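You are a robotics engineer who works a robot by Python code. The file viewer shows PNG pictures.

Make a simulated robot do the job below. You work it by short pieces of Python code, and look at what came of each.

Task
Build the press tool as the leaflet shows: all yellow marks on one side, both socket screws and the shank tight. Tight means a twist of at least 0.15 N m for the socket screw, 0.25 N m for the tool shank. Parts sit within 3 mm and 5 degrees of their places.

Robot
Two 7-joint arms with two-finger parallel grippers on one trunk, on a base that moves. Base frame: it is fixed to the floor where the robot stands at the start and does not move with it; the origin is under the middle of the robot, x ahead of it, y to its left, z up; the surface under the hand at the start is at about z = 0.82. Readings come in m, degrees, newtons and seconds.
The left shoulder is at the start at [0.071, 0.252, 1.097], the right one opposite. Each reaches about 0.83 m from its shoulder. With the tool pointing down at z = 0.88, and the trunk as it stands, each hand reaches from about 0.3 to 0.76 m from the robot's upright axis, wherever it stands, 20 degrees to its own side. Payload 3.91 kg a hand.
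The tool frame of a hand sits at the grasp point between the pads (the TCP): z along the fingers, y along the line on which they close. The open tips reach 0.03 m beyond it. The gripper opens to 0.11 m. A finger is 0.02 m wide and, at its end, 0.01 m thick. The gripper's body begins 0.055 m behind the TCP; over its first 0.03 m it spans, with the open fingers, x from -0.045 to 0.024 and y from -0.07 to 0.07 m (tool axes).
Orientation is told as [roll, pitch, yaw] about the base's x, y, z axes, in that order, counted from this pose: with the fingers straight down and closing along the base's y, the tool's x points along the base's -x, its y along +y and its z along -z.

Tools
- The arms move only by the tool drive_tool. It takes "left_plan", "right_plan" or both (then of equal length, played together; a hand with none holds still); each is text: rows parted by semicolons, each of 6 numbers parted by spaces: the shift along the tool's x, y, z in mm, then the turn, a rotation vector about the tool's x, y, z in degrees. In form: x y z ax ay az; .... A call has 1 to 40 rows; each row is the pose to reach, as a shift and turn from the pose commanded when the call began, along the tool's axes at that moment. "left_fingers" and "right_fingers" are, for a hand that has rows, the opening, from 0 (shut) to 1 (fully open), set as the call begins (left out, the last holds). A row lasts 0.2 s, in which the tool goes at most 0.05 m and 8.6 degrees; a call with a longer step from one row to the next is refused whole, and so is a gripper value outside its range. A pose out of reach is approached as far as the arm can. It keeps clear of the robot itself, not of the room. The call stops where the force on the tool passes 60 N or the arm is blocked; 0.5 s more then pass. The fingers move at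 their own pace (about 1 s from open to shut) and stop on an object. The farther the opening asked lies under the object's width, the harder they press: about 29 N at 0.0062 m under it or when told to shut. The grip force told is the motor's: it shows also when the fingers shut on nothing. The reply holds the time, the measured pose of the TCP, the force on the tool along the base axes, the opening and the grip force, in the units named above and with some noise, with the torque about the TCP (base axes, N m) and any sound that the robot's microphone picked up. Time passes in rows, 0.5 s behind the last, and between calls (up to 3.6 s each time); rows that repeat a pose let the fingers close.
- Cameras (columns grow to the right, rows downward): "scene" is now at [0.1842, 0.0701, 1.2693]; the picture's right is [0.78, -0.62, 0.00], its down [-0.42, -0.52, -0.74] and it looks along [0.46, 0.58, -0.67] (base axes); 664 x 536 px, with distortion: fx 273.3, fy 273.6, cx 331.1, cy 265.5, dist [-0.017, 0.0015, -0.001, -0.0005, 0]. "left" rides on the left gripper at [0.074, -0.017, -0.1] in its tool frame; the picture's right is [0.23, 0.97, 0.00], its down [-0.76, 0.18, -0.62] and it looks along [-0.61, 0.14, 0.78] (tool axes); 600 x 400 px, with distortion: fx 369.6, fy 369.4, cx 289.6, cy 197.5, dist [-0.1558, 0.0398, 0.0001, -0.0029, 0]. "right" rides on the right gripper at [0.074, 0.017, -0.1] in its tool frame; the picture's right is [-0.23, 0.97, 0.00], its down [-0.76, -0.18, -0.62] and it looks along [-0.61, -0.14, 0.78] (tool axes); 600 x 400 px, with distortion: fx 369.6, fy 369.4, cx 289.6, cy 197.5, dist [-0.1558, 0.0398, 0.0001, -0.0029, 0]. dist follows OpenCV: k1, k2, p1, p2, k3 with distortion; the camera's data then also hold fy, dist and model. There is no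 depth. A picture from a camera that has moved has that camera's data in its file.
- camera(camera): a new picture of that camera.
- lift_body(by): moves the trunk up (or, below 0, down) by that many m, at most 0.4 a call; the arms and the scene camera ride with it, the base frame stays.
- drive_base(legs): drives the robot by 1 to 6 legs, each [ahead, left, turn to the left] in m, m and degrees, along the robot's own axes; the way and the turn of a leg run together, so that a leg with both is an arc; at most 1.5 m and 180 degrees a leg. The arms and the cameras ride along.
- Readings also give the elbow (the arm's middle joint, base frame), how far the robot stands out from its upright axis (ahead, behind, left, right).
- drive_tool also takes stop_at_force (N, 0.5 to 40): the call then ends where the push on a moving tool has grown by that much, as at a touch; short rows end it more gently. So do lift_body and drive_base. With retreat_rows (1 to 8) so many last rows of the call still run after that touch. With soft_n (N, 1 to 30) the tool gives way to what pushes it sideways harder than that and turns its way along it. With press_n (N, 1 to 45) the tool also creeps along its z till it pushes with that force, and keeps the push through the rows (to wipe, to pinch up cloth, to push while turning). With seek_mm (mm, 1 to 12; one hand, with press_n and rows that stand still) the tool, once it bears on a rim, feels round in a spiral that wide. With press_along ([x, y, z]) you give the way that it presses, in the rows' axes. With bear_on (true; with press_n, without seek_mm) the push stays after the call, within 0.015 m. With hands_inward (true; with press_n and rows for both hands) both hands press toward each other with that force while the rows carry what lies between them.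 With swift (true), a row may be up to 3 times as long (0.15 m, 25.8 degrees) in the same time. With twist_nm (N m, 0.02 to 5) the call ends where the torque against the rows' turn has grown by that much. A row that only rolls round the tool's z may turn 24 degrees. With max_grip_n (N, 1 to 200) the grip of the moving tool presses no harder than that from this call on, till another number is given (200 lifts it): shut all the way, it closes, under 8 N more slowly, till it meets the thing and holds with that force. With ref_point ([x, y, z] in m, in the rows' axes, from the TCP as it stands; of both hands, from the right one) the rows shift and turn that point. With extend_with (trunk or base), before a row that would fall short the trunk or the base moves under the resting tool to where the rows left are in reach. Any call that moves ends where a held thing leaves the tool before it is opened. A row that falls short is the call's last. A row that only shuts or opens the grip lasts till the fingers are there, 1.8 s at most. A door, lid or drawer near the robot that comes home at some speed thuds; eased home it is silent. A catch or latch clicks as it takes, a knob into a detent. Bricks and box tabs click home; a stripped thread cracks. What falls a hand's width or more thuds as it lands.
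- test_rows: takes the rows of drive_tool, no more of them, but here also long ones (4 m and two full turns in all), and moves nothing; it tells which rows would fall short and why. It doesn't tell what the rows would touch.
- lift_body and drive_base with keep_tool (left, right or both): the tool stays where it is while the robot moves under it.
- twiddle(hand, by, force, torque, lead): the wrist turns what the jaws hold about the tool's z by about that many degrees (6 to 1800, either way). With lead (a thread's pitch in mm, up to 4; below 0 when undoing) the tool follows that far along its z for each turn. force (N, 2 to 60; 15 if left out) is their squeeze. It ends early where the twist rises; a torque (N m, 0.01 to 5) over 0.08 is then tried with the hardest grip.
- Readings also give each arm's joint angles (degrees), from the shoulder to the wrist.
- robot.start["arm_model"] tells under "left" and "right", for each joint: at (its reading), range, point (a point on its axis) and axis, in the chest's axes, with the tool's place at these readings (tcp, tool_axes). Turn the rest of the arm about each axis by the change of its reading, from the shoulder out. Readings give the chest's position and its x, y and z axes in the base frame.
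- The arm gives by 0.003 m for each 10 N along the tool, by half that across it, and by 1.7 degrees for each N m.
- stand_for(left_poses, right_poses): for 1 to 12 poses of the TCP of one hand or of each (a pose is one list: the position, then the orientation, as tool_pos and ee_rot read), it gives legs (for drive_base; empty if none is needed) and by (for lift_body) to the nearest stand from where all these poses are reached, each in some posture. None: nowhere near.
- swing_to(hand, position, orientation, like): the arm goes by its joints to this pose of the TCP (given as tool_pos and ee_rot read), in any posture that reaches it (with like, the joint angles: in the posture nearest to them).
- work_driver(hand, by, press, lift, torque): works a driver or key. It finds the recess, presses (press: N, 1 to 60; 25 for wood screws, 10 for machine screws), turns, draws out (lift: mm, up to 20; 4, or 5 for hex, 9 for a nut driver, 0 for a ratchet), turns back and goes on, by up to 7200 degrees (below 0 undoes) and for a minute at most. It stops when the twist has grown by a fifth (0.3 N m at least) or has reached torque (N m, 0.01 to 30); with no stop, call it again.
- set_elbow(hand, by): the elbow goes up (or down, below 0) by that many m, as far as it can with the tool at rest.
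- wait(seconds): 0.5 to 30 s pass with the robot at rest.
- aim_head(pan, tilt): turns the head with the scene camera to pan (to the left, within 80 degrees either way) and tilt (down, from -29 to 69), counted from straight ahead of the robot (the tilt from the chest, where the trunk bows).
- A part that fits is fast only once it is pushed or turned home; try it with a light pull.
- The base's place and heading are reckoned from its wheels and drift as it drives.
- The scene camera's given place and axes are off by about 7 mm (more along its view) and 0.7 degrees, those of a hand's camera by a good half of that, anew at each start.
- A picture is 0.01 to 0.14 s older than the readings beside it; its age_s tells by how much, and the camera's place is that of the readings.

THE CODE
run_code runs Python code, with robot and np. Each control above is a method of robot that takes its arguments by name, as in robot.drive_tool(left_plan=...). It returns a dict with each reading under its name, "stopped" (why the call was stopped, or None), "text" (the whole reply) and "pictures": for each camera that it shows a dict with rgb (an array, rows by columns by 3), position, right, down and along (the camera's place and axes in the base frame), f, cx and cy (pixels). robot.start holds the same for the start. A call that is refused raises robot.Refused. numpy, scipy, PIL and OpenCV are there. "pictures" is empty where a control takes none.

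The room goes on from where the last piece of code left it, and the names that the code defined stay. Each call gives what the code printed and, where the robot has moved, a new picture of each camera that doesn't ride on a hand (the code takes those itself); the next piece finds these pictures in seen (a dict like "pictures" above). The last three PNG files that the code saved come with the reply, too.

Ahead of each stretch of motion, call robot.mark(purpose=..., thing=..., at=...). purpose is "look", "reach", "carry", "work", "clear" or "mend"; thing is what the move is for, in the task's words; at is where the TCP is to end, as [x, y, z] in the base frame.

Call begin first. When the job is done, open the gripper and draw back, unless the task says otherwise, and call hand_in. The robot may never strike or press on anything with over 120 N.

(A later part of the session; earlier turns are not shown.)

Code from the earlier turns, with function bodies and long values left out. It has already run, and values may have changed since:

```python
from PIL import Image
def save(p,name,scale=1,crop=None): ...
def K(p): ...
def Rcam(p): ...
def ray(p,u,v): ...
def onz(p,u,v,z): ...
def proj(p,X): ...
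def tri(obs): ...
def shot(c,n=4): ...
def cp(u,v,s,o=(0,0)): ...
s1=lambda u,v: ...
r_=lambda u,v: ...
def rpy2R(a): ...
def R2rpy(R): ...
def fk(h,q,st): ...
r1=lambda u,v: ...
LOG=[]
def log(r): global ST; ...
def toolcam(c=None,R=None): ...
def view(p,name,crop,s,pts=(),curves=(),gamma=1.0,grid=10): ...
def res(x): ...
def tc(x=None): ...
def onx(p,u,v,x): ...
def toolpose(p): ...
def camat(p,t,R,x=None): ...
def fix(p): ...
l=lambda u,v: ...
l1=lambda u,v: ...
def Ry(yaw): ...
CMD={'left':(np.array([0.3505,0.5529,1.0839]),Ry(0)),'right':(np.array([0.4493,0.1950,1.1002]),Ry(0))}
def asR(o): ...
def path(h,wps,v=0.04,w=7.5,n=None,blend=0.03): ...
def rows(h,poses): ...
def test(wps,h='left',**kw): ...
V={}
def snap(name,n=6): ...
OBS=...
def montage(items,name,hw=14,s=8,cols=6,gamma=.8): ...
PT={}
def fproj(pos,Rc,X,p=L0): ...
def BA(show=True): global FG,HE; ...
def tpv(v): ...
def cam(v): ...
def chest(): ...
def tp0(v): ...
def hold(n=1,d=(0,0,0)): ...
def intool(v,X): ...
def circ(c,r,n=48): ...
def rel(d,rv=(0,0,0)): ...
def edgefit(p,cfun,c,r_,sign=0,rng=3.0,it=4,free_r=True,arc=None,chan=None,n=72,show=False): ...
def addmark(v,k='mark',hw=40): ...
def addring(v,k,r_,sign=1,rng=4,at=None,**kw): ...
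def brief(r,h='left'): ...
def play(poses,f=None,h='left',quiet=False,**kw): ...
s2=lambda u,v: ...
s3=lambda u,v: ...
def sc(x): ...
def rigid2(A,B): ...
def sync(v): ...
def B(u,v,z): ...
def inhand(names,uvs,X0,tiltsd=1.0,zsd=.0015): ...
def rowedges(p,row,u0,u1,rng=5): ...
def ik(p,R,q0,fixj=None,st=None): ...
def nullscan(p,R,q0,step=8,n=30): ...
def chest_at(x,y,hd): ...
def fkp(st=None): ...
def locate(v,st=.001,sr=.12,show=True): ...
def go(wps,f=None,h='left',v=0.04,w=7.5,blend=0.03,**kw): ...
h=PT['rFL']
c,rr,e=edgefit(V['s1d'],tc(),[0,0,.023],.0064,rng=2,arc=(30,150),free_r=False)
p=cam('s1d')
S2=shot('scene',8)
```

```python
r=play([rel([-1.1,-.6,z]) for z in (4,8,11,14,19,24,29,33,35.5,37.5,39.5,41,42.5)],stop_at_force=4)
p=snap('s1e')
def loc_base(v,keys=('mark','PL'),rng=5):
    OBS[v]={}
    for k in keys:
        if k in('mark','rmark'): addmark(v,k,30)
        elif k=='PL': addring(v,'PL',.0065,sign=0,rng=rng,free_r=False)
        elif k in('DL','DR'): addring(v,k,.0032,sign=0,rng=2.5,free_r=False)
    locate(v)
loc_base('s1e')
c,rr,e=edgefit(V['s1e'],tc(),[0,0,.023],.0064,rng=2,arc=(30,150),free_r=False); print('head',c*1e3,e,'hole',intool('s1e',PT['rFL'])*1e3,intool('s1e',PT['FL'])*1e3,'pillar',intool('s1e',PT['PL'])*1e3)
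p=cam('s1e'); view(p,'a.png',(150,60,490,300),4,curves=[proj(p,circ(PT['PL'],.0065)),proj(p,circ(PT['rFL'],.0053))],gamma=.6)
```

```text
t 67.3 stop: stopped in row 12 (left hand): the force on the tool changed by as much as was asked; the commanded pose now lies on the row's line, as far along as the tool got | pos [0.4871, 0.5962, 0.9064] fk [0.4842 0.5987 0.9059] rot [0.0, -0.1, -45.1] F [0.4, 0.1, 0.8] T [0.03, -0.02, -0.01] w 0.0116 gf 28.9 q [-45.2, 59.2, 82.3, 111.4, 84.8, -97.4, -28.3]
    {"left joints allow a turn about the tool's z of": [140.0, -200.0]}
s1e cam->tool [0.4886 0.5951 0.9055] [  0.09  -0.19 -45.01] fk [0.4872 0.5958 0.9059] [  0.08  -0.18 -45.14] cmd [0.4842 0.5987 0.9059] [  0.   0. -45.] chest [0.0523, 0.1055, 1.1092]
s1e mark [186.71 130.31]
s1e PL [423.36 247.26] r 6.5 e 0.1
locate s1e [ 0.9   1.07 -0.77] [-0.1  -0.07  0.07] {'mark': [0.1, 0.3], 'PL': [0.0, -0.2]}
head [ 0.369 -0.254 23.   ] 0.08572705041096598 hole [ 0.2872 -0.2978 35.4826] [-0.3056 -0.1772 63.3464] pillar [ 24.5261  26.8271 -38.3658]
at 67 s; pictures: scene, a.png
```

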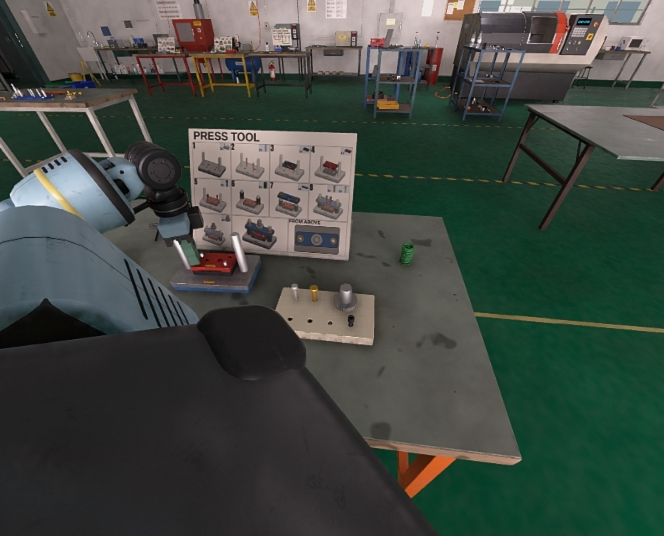

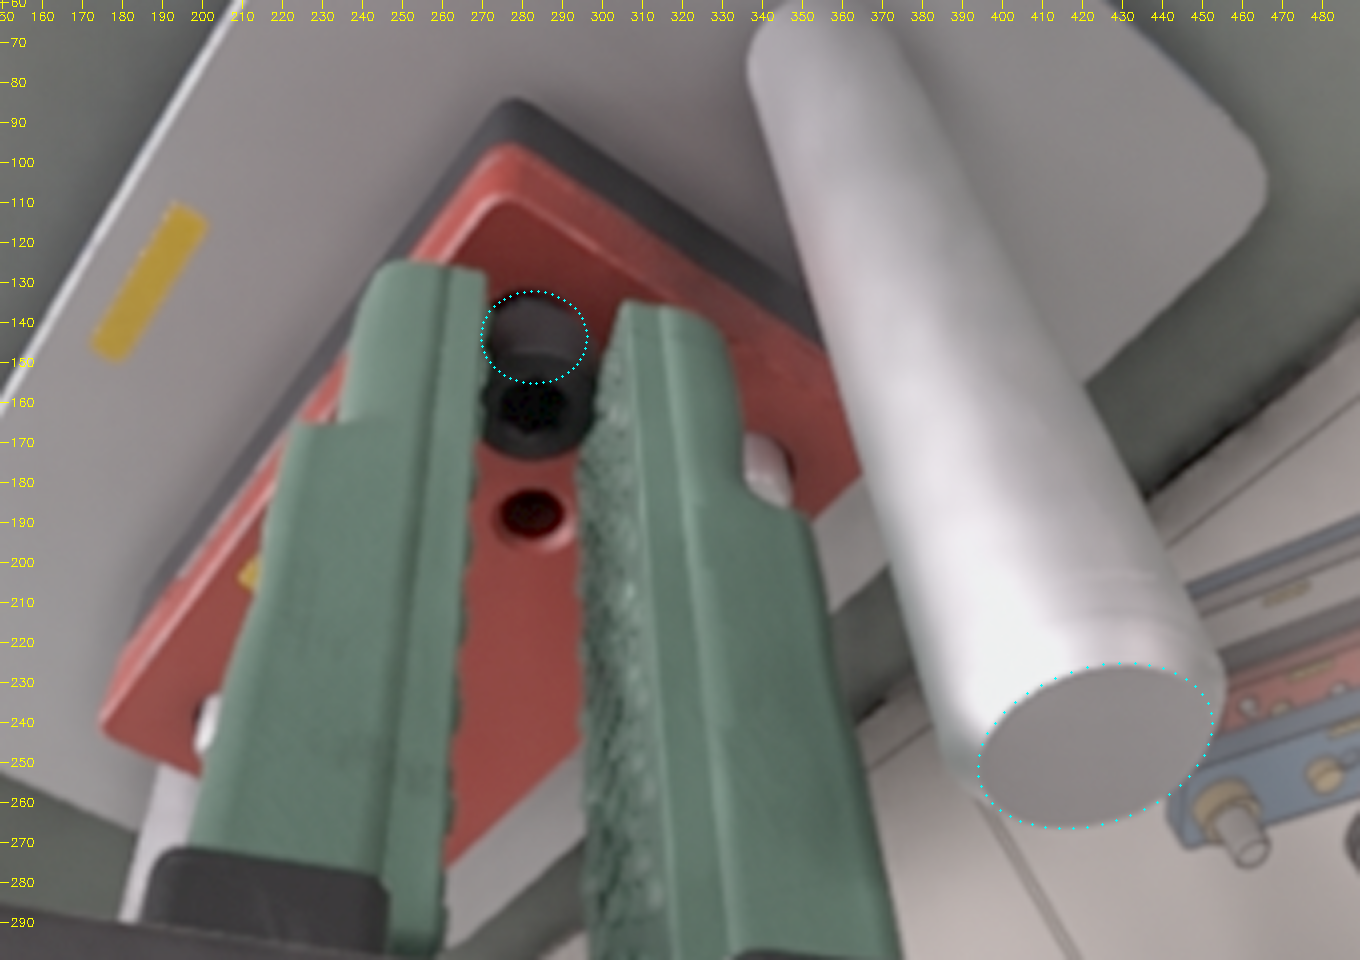

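```python
robot.mark(purpose='work',thing='socket screw',at=[0.487,0.596,0.901])
r=log(robot.twiddle(hand='left',by=360,lead=1.25,torque=0.2)); print(r['text']); brief(r)
p=snap('s1f'); p=cam('s1f'); view(p,'a.png',(0,0,600,340),2.5,grid=50,pts=proj(p,[PT[k] for k in('rFL','rBR','rSm','rBig','rmark','mark','DL','DR','PL')]),gamma=.6)
```

```text
clock: 83.7
left_tool_pos: [0.4876, 0.5961, 0.9066]
left_ee_rot: [0.0, -0.4, -45.6]
left_force: [0.1, 0.5, 0.3]
left_mean force: [0.25, -0.07, -0.02]
left_torque: [0.03, 0.02, 0.02]
left_grip_width: 0.0201
left_finger_force: 0.1
left_joint angles: [-21.4, 56.3, 72.0, 111.2, 75.8, -111.1, -31.3]
left_elbow: [0.1965, 0.6372, 0.9942]
right_tool_pos: [0.2271, -0.2788, 1.101]
right_ee_rot: [-0.1, 0.1, -26.1]
right_force: [-0.7, -0.4, 0.6]
right_mean force: [-0.45, -0.46, 0.32]
right_torque: [0.02, -0.02, -0.02]
right_grip_width: 0.1099
right_finger_force: 0.1
right_joint angles: [143.3, 59.8, -80.3, 122.0, 117.1, -108.3, 67.6]
right_elbow: [-0.0051, -0.4497, 1.1797]
trunk travel left (down, up): [-0.363, 0.151]
robot x, y, heading: [0.0018, 0.124, -25.9]
stands out: [0.428, 0.303, 0.693, 0.593]
chest position: [0.0523, 0.1056, 1.1096]
chest axes: [[0.7793, -0.3814, -0.4972], [0.4396, 0.8982, -0.0001], [0.4466, -0.2185, 0.8676]]
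head pan, tilt: [51.4, 42.1]
fingers rolled: 360.0
strokes: 4
t 83.7 stop: None | pos [0.4876, 0.5961, 0.9066] fk [0.4845 0.599  0.9061] rot [0.0, -0.4, -45.6] F [0.1, 0.5, 0.3] T [0.03, 0.02, 0.02] w 0.0201 gf 0.1 q [-21.4, 56.3, 72.0, 111.2, 75.8, -111.1, -31.3]
    {'left_mean force': [0.25, -0.07, -0.02], 'right_mean force': [-0.45, -0.46, 0.32], 'fingers rolled': 360.0, 'strokes': 4}
s1f cam->tool [0.4883 0.596  0.9054] [ -0.01  -0.21 -45.74] fk [0.4875 0.5961 0.9061] [ -0.08  -0.27 -45.61] cmd [0.4842 0.5987 0.9059] [  0.   0. -45.] chest [0.0523, 0.1056, 1.1096]
at 84 s; pictures: scene, a.png
```

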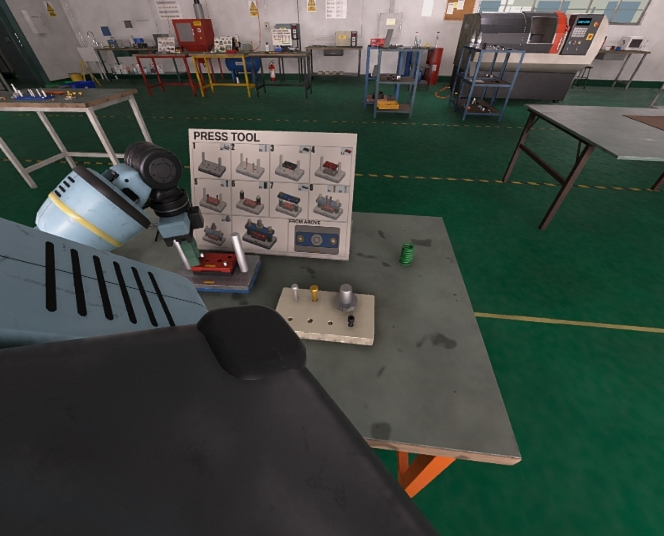

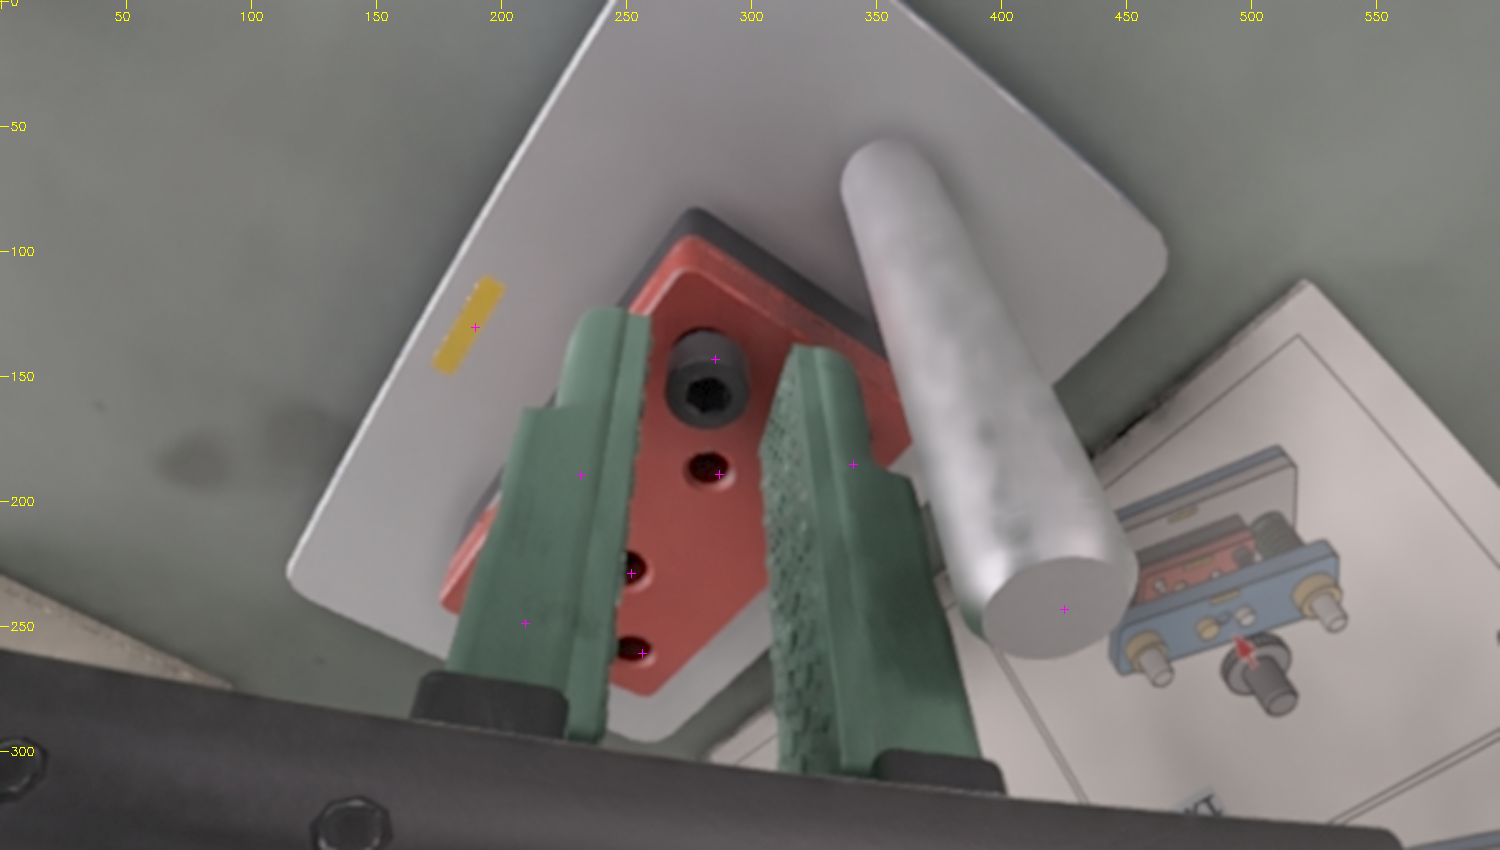

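```python
def headz(v,k,guess=(283,158)):
    hl=intool(v,PT[k]); c,rr,e=edgefit(V[v],tc(),onz(tc(),*guess,.024),.0064,rng=2,arc=(20,160),free_r=False); uv=proj(tc(),c)[0]
    X=onx(tc(),*uv,hl[0]); print(v,'head px',uv,'hole in tool',hl*1e3,'head in tool',X*1e3,'top above plate',round((hl[2]-X[2])*1e3,2),'e',round(e,2))
loc_base('s1f'); headz('s1e','rFL',(283,161)); headz('s1f','rFL',(282.5,158))
a=view(V['s1e'],None,(240,90,330,210),8,gamma=.45); b=view(V['s1f'],None,(240,90,330,210),8,gamma=.45); Image.fromarray(np.hstack([a,b])).save('a.png')
```

```text
s1f mark [186.77 129.8 ]
s1f PL [421.86 243.87] r 6.5 e 0.18
locate s1f [ 1.17  0.63 -0.69] [-0.03 -0.06  0.05] {'mark': [0.1, 0.2], 'PL': [-0.0, -0.1]}
s1e head px [282.6978 161.0238] hole in tool [ 0.2872 -0.2978 35.4826] head in tool [ 0.2872 -0.273  23.0456] top above plate 12.44 e 0.1
s1f head px [282.272  157.2135] hole in tool [ 0.7438 -0.5595 35.8295] head in tool [ 0.7438 -0.5599 24.8939] top above plate 10.94 e 0.08
at 84 s; pictures: a.png
```

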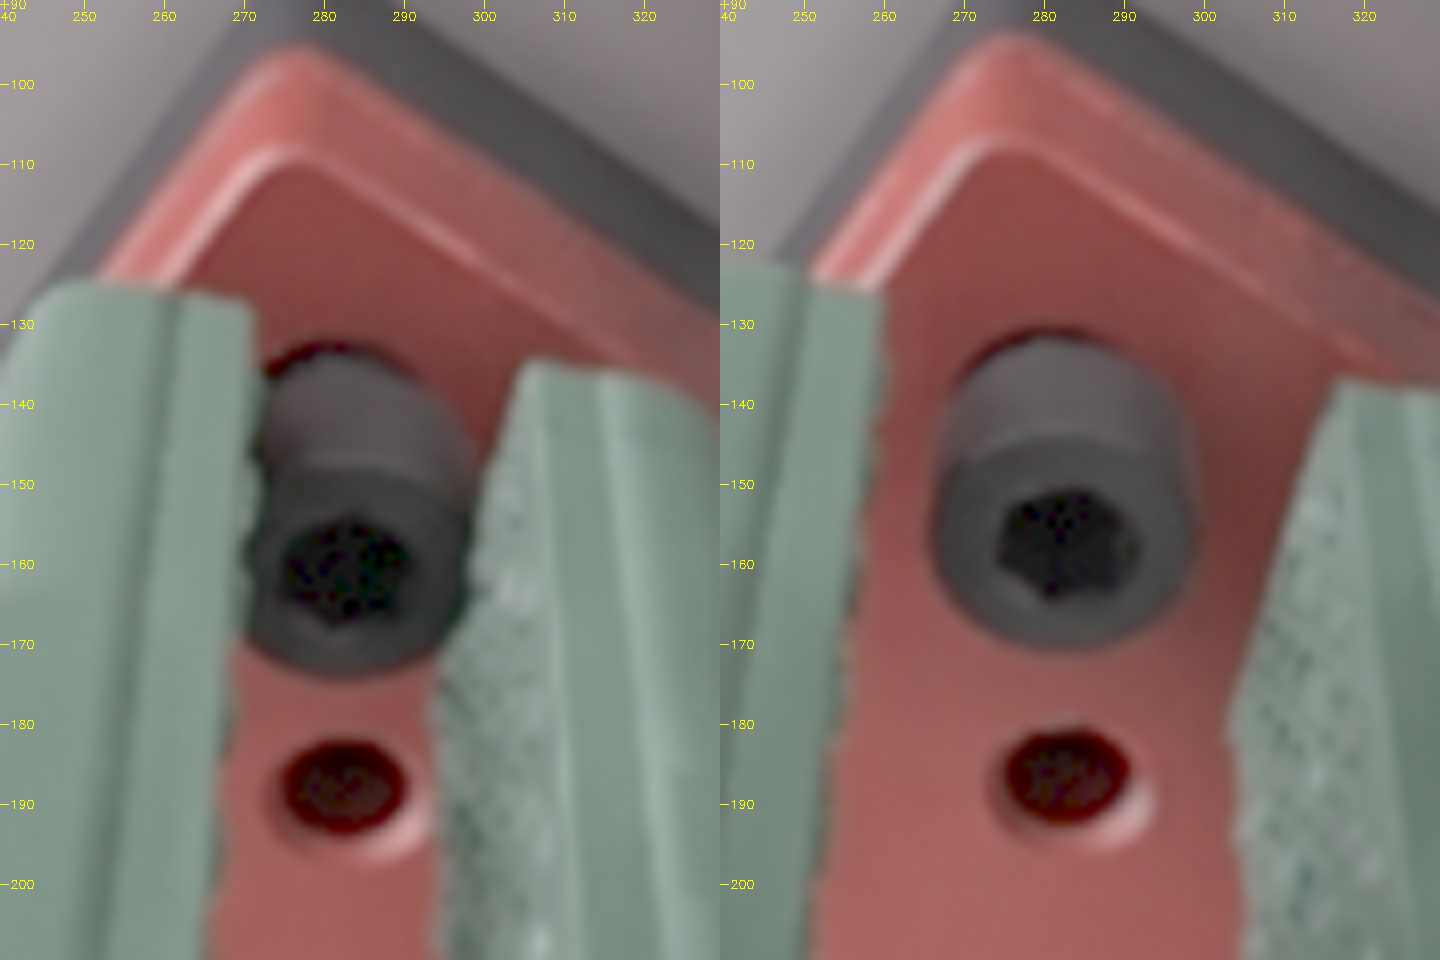

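```python
CMD['left']=(tpv('s1f')[0],Ry(-45.3))
r=play([rel([.5,-.4,1.5])])
r=log(robot.twiddle(hand='left',by=1260,lead=1.25,torque=0.2)); brief(r); print(r['text'][r['text'].find('head pan'):])
p=snap('s1g'); p=cam('s1g'); view(p,'a.png',(0,0,600,340),2.5,grid=50,pts=proj(p,[PT[k] for k in('rFL','rBR','rSm','rBig','rmark','mark','DL','DR','PL')]),gamma=.6)
```

```text
t 84.2 stop: None | pos [0.4856, 0.5961, 0.9043] fk [0.4827 0.5994 0.9042] rot [-0.2, 0.0, -45.6] F [0.0, 0.4, 0.6] T [0.04, 0.0, 0.01] w 0.0201 gf 0.2 q [-23.9, 56.5, 72.9, 111.3, 76.8, -109.7, -30.9]
    {"left joints allow a turn about the tool's z of": [140.0, -200.0]}
t 136.6 stop: None | pos [0.4879, 0.5965, 0.8988] fk [0.4843 0.5988 0.8996] rot [-0.6, 0.0, -46.0] F [0.3, 0.7, -0.8] T [0.01, 0.01, -0.01] w 0.0201 gf 0.0 q [-18.3, 55.6, 69.9, 110.8, 74.3, -112.5, -32.4]
    {'left_mean force': [-0.07, 0.09, -0.18], 'right_mean force': [0.15, -0.18, 0.48], 'fingers rolled': 1260.0, 'strokes': 9}
head pan, tilt: [51.4, 42.1]
fingers rolled: 1260.0
strokes: 9
s1g cam->tool [0.4896 0.5955 0.899 ] [ -0.62  -0.11 -46.04] fk [0.4873 0.5959 0.8996] [ -0.63  -0.03 -46.03] cmd [0.485  0.5997 0.9039] [  0.    0.  -45.3] chest [0.0523, 0.1055, 1.109]
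at 137 s; pictures: scene, a.png
```

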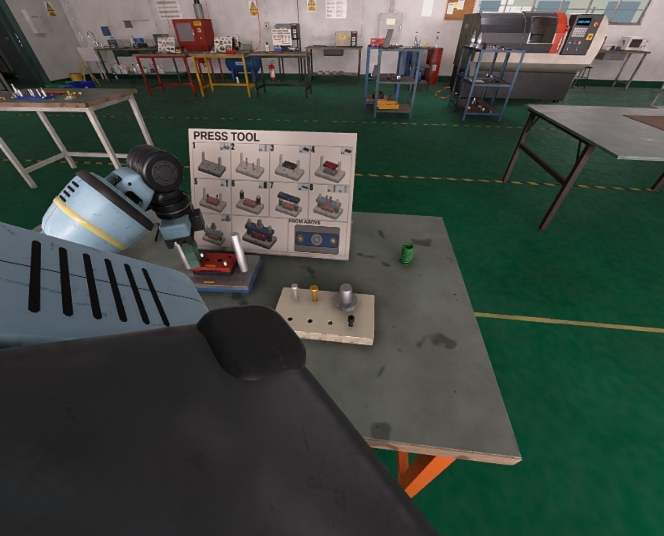

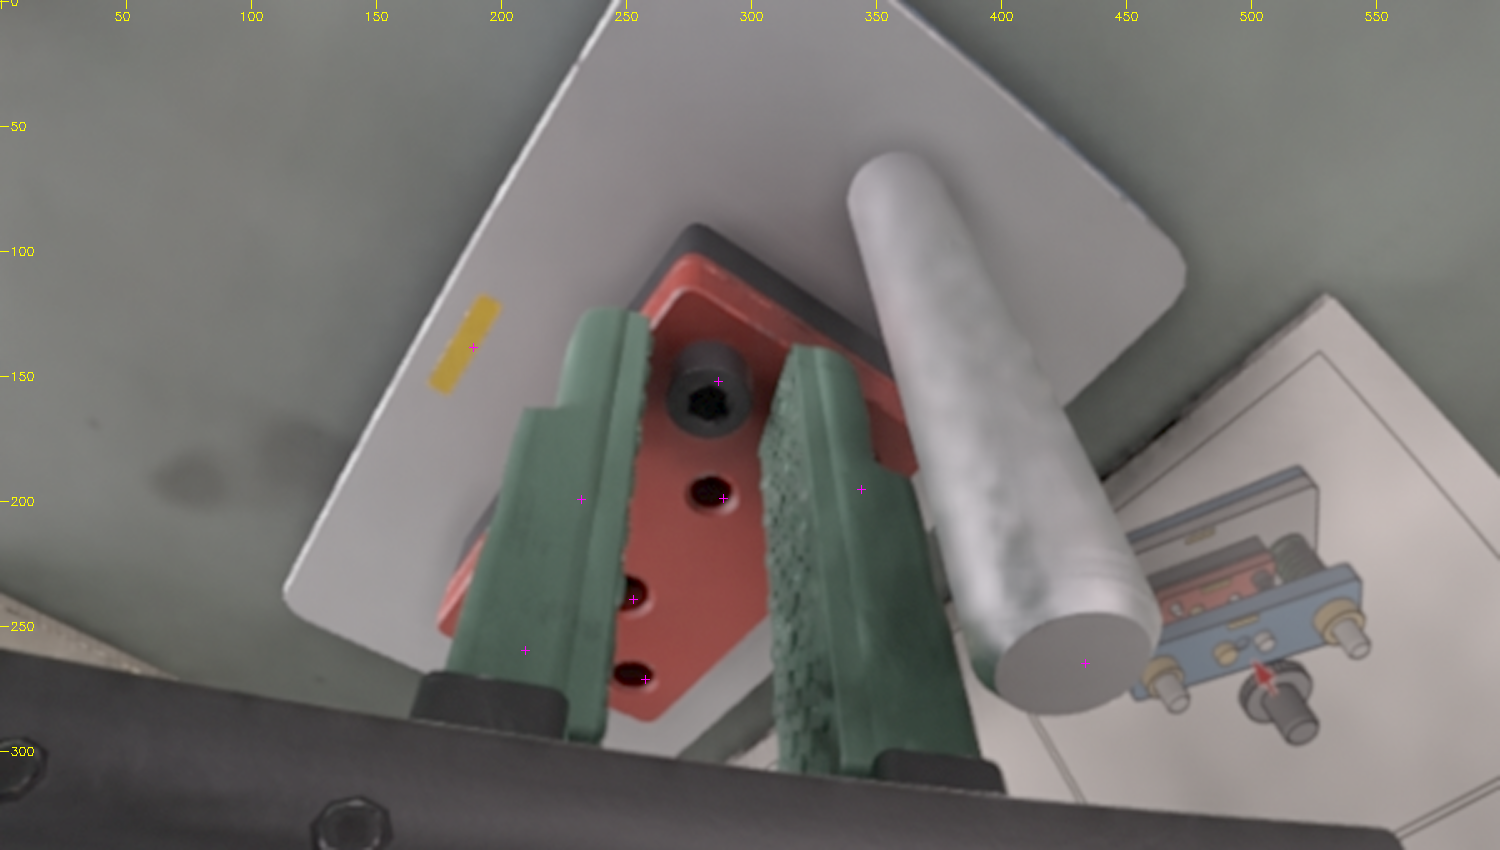

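```python
loc_base('s1g'); headz('s1g','rFL',(283.5,161))
a=view(V['s1f'],None,(240,90,330,210),8,gamma=.45); p=cam('s1g'); b=view(p,None,(240,90,330,210),8,gamma=.45,curves=[proj(p,circ(PT['rFL']+[0,0,z],.0064)) for z in(0,.008)]); Image.fromarray(np.hstack([a,b])).save('a.png')
```

```text
s1g mark [185.4  137.13]
s1g PL [429.   266.25] r 6.5 e 0.17
locate s1g [ 1.42  0.74 -0.84] [-0.09 -0.07  0.07] {'mark': [0.1, 0.3], 'PL': [0.0, -0.1]}
s1g head px [282.9874 160.9857] hole in tool [ 0.7086 -0.2094 29.195 ] head in tool [ 0.7086 -0.2444 22.4464] top above plate 6.75 e 0.1
at 137 s; pictures: a.png
```

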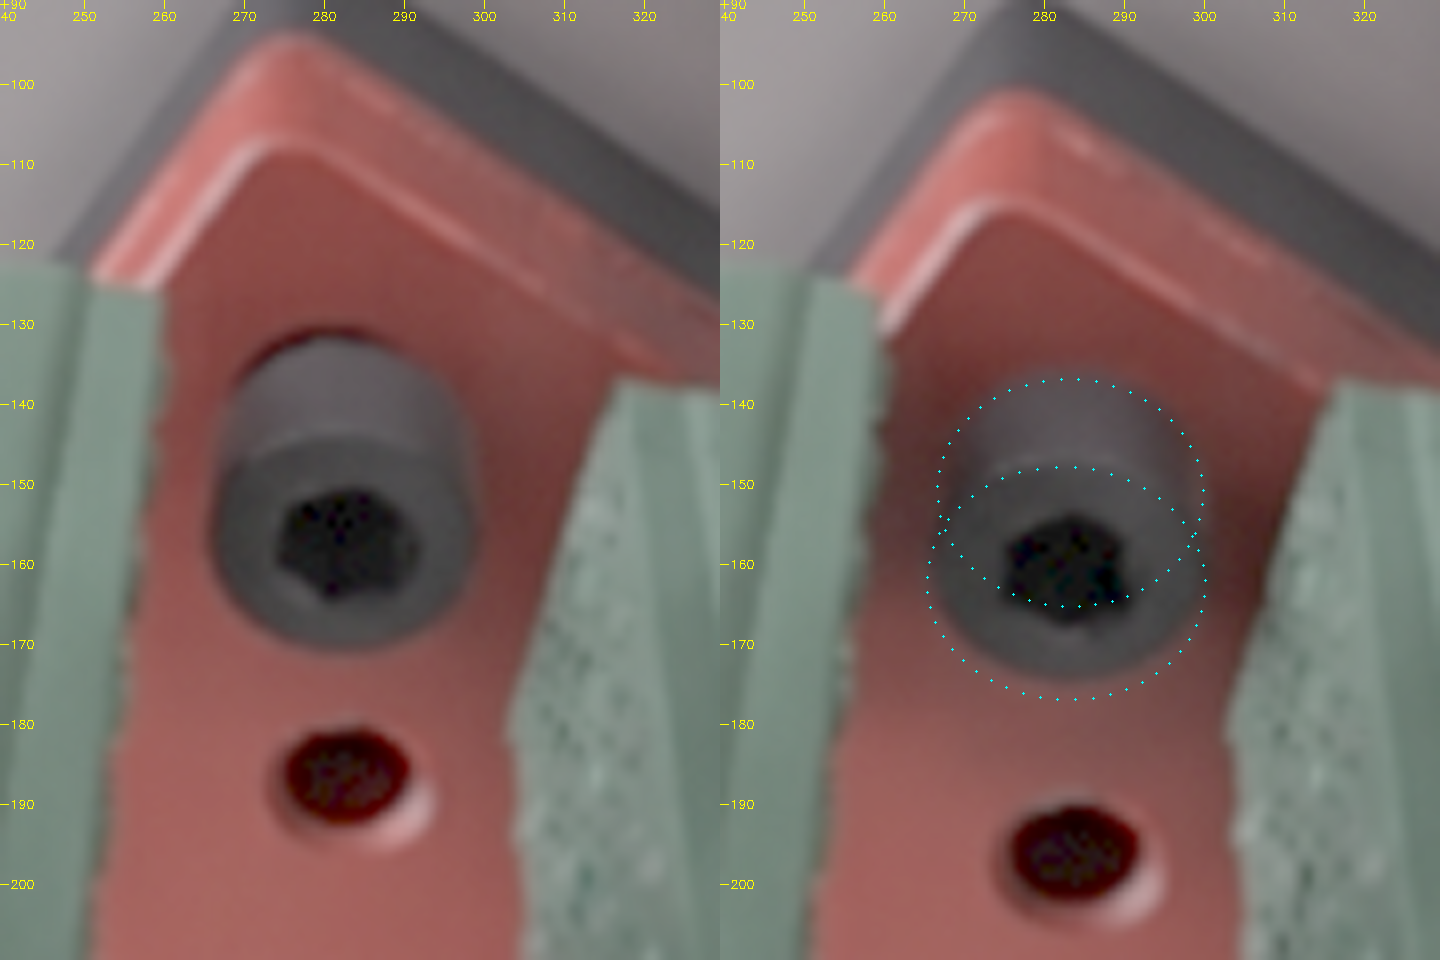

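```python
CMD['left']=(tpv('s1g')[0],rpy2R([-.4,0,-45.8]))
r=play([rel([0,0,-1.0])],f=0)
r=play([rel([0,0,a/360*1.25],(0,0,a)) for a in np.arange(6,91,6)],twist_nm=0.22); print(r['text'][r['text'].find('head pan'):])
p=snap('s1h'); p=cam('s1h'); view(p,'a.png',(0,0,600,340),2.5,grid=50,pts=proj(p,[PT[k] for k in('rFL','rBR','rSm','rBig','rmark','mark','DL','DR','PL')]),gamma=.6)
```

```text
t 137.2 stop: None | pos [0.4878, 0.5964, 0.8988] fk [0.4848 0.599  0.8998] rot [-0.6, 0.0, -46.0] F [2.2, 2.5, 0.6] T [0.04, -0.03, -0.01] w 0.0116 gf 28.7 q [-19.9, 55.9, 70.6, 110.9, 75.0, -111.5, -32.0]
    {"left joints allow a turn about the tool's z of": [140.0, -200.0]}
t 142.1 stop: None | pos [0.488, 0.5953, 0.9] fk [0.4839 0.5989 0.8997] rot [-0.1, -0.7, -135.8] F [-2.5, 0.6, -0.4] T [0.03, 0.04, 0.12] w 0.0122 gf 29.1 q [-36.9, 58.7, 77.4, 110.7, 82.0, -101.7, -119.7]
    {"left joints allow a turn about the tool's z of": [50.0, -290.0]}
head pan, tilt: [51.4, 42.1]
s1h cam->tool [0.4873 0.5963 0.8995] [  -0.11   -0.6  -135.78] fk [0.4869 0.5961 0.8997] [  -0.21   -0.78 -135.77] cmd [0.4857 0.5995 0.8995] [   0.    -0.4 -135.8] chest [0.0522, 0.1056, 1.1092]
at 142 s; pictures: scene, a.png
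```

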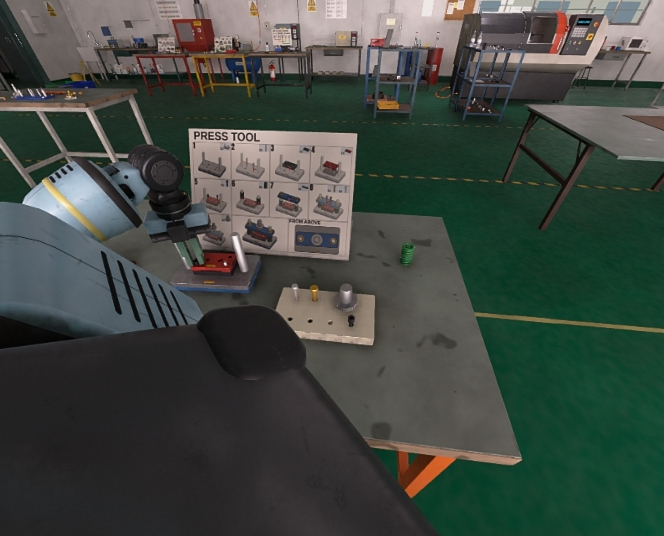

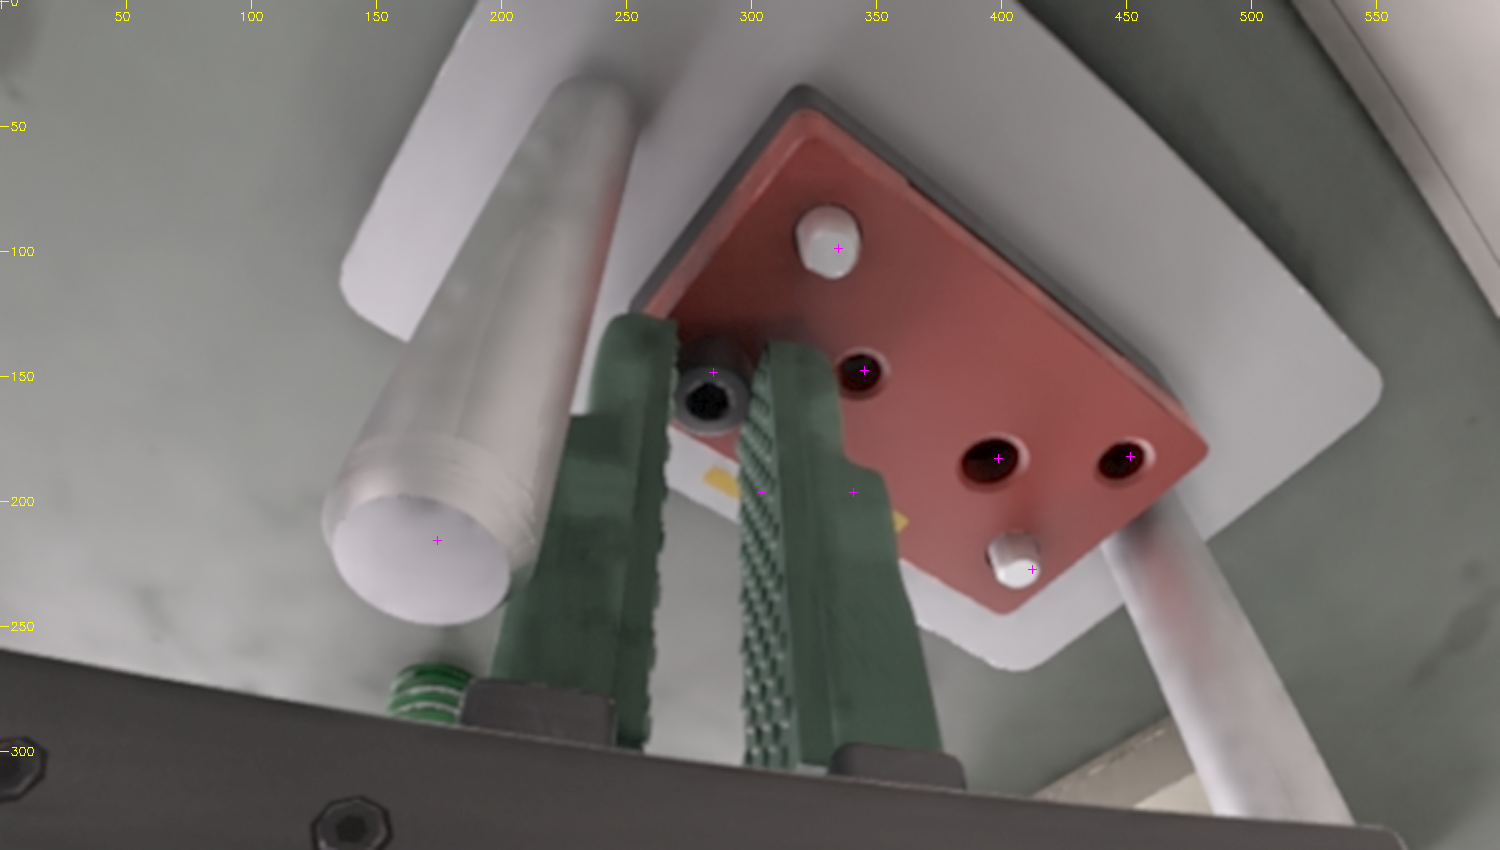

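```python
V['s1h']['rgb']=shot('left',30)['rgb']
def topdown(v,c,half=.009,n=400,frame='tool',gamma=.4):
    from scipy.ndimage import map_coordinates
    g=np.linspace(-half,half,n); A,Bb=np.meshgrid(g,g)
    if frame=='tool': X=np.c_[c[0]-Bb.ravel(),c[1]+A.ravel(),0*A.ravel()+c[2]]; q=proj(tc(),X)
    else: X=np.c_[c[0]-Bb.ravel(),c[1]-A.ravel(),0*A.ravel()+c[2]]; q=proj(cam(v),X)
    im=np.stack([map_coordinates(V[v]['rgb'][...,k].astype(float),[q[:,1],q[:,0]],order=3) for k in range(3)],-1).reshape(n,n,3)
    return (np.clip(im/255,0,1)**gamma*255).astype(np.uint8)
def hexang(v,z=.0228,guess=(283,161)):
    from scipy.ndimage import map_coordinates
    c,rr,e=edgefit(V[v],tc(),onz(tc(),*guess,z),.0031,sign=1,rng=2.5,free_r=False)
    a=np.linspace(0,2*np.pi,120,endpoint=False); g=V[v]['rgb'].astype(float).sum(2); S=0
    for r_ in np.linspace(.0027,.0036,8):
        q=proj(tc(),circ(c,r_,120)); S+=-(np.log(map_coordinates(g,[q[:,1],q[:,0]],order=3).clip(0)+20)*np.exp(6j*a)).mean()
    t=np.degrees(np.angle(S))/6%60; yw=R2rpy(tpv(v)[1])[2]; print(v,'hex in tool %.1f'%t,'clockwise in world %.1f'%((t-yw)%60),'amp %.2f'%abs(S)); return c
T=[topdown(v,hexang(v,guess=g)) for v,g in(('s1e',(283,161)),('s1f',(282.5,158)),('s1g',(283,161)),('s1h',(283,161)))]
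Image.fromarray(np.hstack(T)).save('a.png')
OBS['s1h']={}; addring('s1h','PL',.0065,sign=0,at=(168,224),rng=3); addring('s1h','DL',.0032,sign=0,at=(332,101),rng=2); addring('s1h','DR',.0032,sign=0,at=(407,228.5),rng=2)
OBS['s1h'].update({'rSm':cp(862,373,2.5),'rBig':cp(993,462,2.5),'rBR':cp(1125,461,2.5)}); locate('s1h')
```

```text
s1e hex in tool 58.7 clockwise in world 43.7 amp 0.35
s1f hex in tool 0.6 clockwise in world 46.2 amp 0.39
s1g hex in tool 48.4 clockwise in world 34.4 amp 0.44
s1h hex in tool 40.1 clockwise in world 55.9 amp 0.22
s1h PL [167.92 225.09] r 6.56 e 0.1
s1h DL [331.45 101.44] r 3.6 e 0.35
s1h DR [407.28 229.11] r 3.45 e 0.1
locate s1h [ 1.23 -0.2  -1.11] [-0.43  0.18  0.1 ] {'PL': [0.1, -0.6], 'DL': [0.3, -0.2], 'DR': [2.8, -0.2], 'rSm': [-1.9, 1.0], 'rBig': [-0.7, 0.5], 'rBR': [-0.4, -0.0]}
at 142 s; pictures: a.png
```

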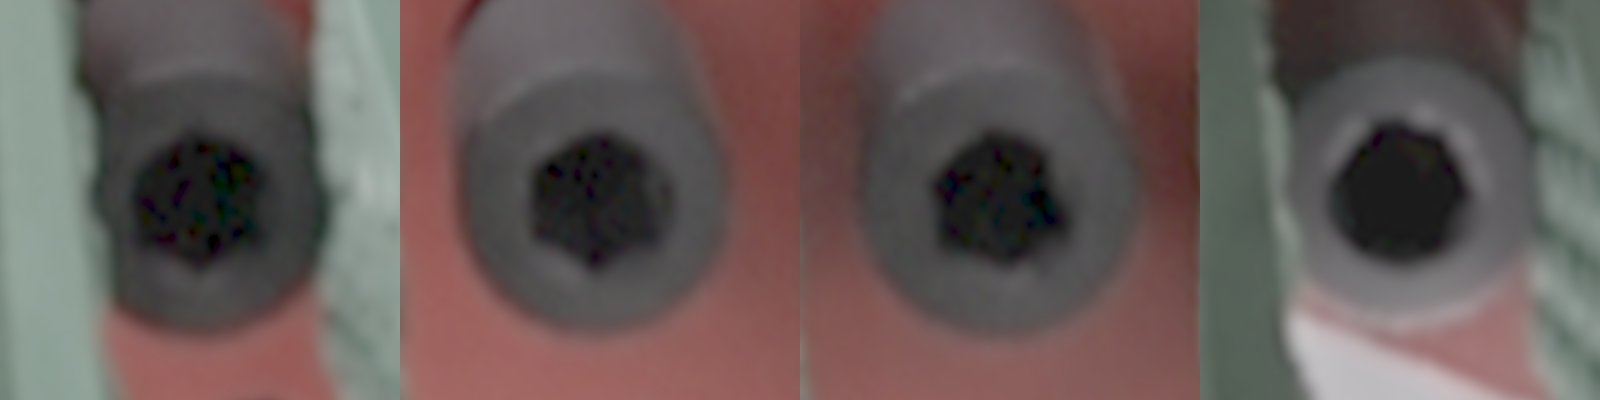

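```python
r=play([rel([0,0,0],(0,0,a)) for a in (6,12,18,24)],twist_nm=0.15); print(r['text'][r['text'].find('head pan'):])
p=snap('s1i',30); T=[topdown(v,hexang(v)) for v in('s1h','s1i')]; Image.fromarray(np.hstack(T)).save('a.png')
print('free torque z',np.std([x['right_torque'][2] for x in LOG]),np.mean([x['left_torque'][2] for x in LOG[:-2]]))
```

```text
t 143.2 stop: None | pos [0.4884, 0.5956, 0.8999] fk [0.485  0.5988 0.9001] rot [0.0, -0.8, -159.8] F [0.3, 3.1, 0.2] T [0.03, 0.03, 0.06] w 0.0118 gf 28.7 q [-38.7, 59.1, 78.3, 110.6, 82.7, -100.7, -143.5]
    {"left joints allow a turn about the tool's z of": [20.0, -320.0]}
head pan, tilt: [51.4, 42.1]
s1i cam->tool [0.4882 0.5962 0.9003] [   0.07   -0.74 -159.81] fk [0.488  0.5959 0.9001] [   0.12   -0.73 -159.79] cmd [0.4857 0.5995 0.8995] [   0.16   -0.37 -159.8 ] chest [0.0521, 0.1057, 1.1088]
s1h hex in tool 40.1 clockwise in world 55.8 amp 0.22
s1i hex in tool 11.7 clockwise in world 51.5 amp 0.16
free torque z 0.02256102834535696 -0.0023684210526315787
at 143 s; pictures: scene, a.png
```

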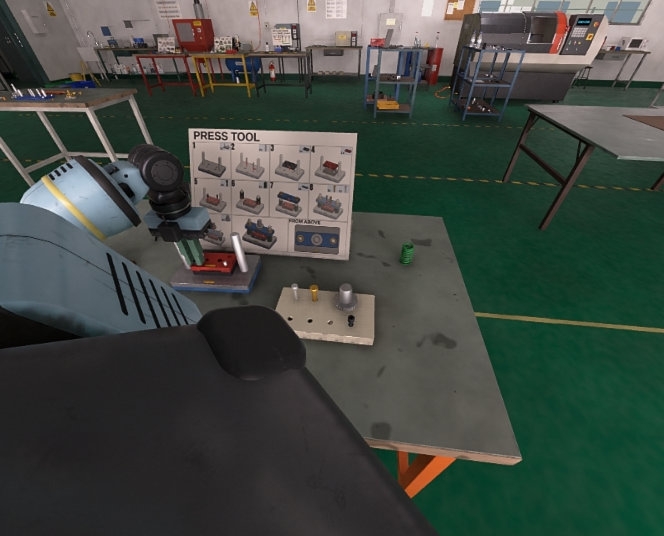

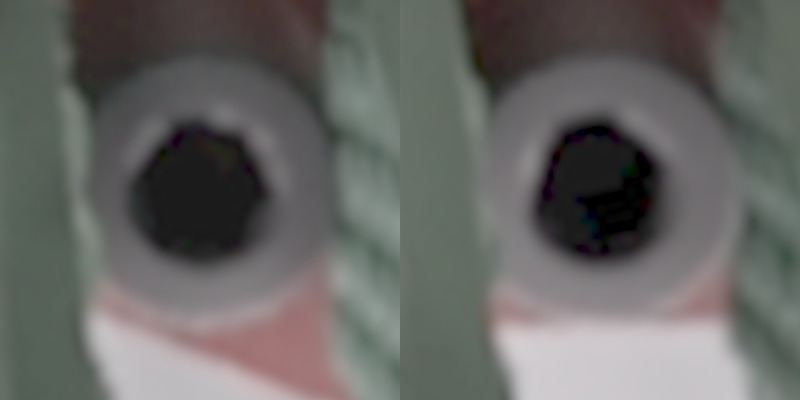

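```python
CMD['left']=(fkp()[0]+[.001,.0005,-.0008],rpy2R([0.1,-.6,-159.8]))
robot.mark(purpose='clear',thing='socket screw',at=[0.488,0.596,0.94])
r=play(hold(1),f=0.155,quiet=True)
s=PT['s2']; c=CMD['left'][0]
robot.mark(purpose='reach',thing='second socket screw',at=[s[0]+.003,s[1]-.003,0.888])
r=go([([c[0],c[1],0.925],-155),(B(25,-60,0.94),-135)],blend=.012,quiet=True)
r=go([([s[0],s[1],0.94],-68),([s[0],s[1],0.903],-68)],blend=.025,f=.22)
p=snap('s2a'); p=cam('s2a')
view(p,'a.png',(0,0,600,340),2.5,grid=50,pts=proj(p,[PT[k] for k in('s2','d2h','d1h','gold','silver')]),gamma=.7)
S3=shot('scene',16); save(S3,'b.png',10,(135,205,275,300))
```

```text
t 148.1 stop: None | pos [0.4972, 0.2169, 0.9046] fk [0.494  0.2184 0.9043] rot [0.0, 0.1, -68.3] F [-0.2, 0.0, -0.5] T [0.0, 0.0, 0.01] w 0.0238 gf 0.1 q [-47.8, 113.5, 74.9, 127.6, 91.7, -84.2, 18.2]
    {"left joints allow a turn about the tool's z of": [190.0, -150.0]}
s2a cam->tool [0.498  0.2165 0.9051] [ -0.06   0.13 -68.11] fk [0.497  0.2155 0.9043] [ -0.04   0.16 -68.23] cmd [0.4967 0.2211 0.903 ] [  0.   0. -68.] chest [0.0517, 0.1048, 1.1088]
at 148 s; pictures: scene, a.png, b.png
```

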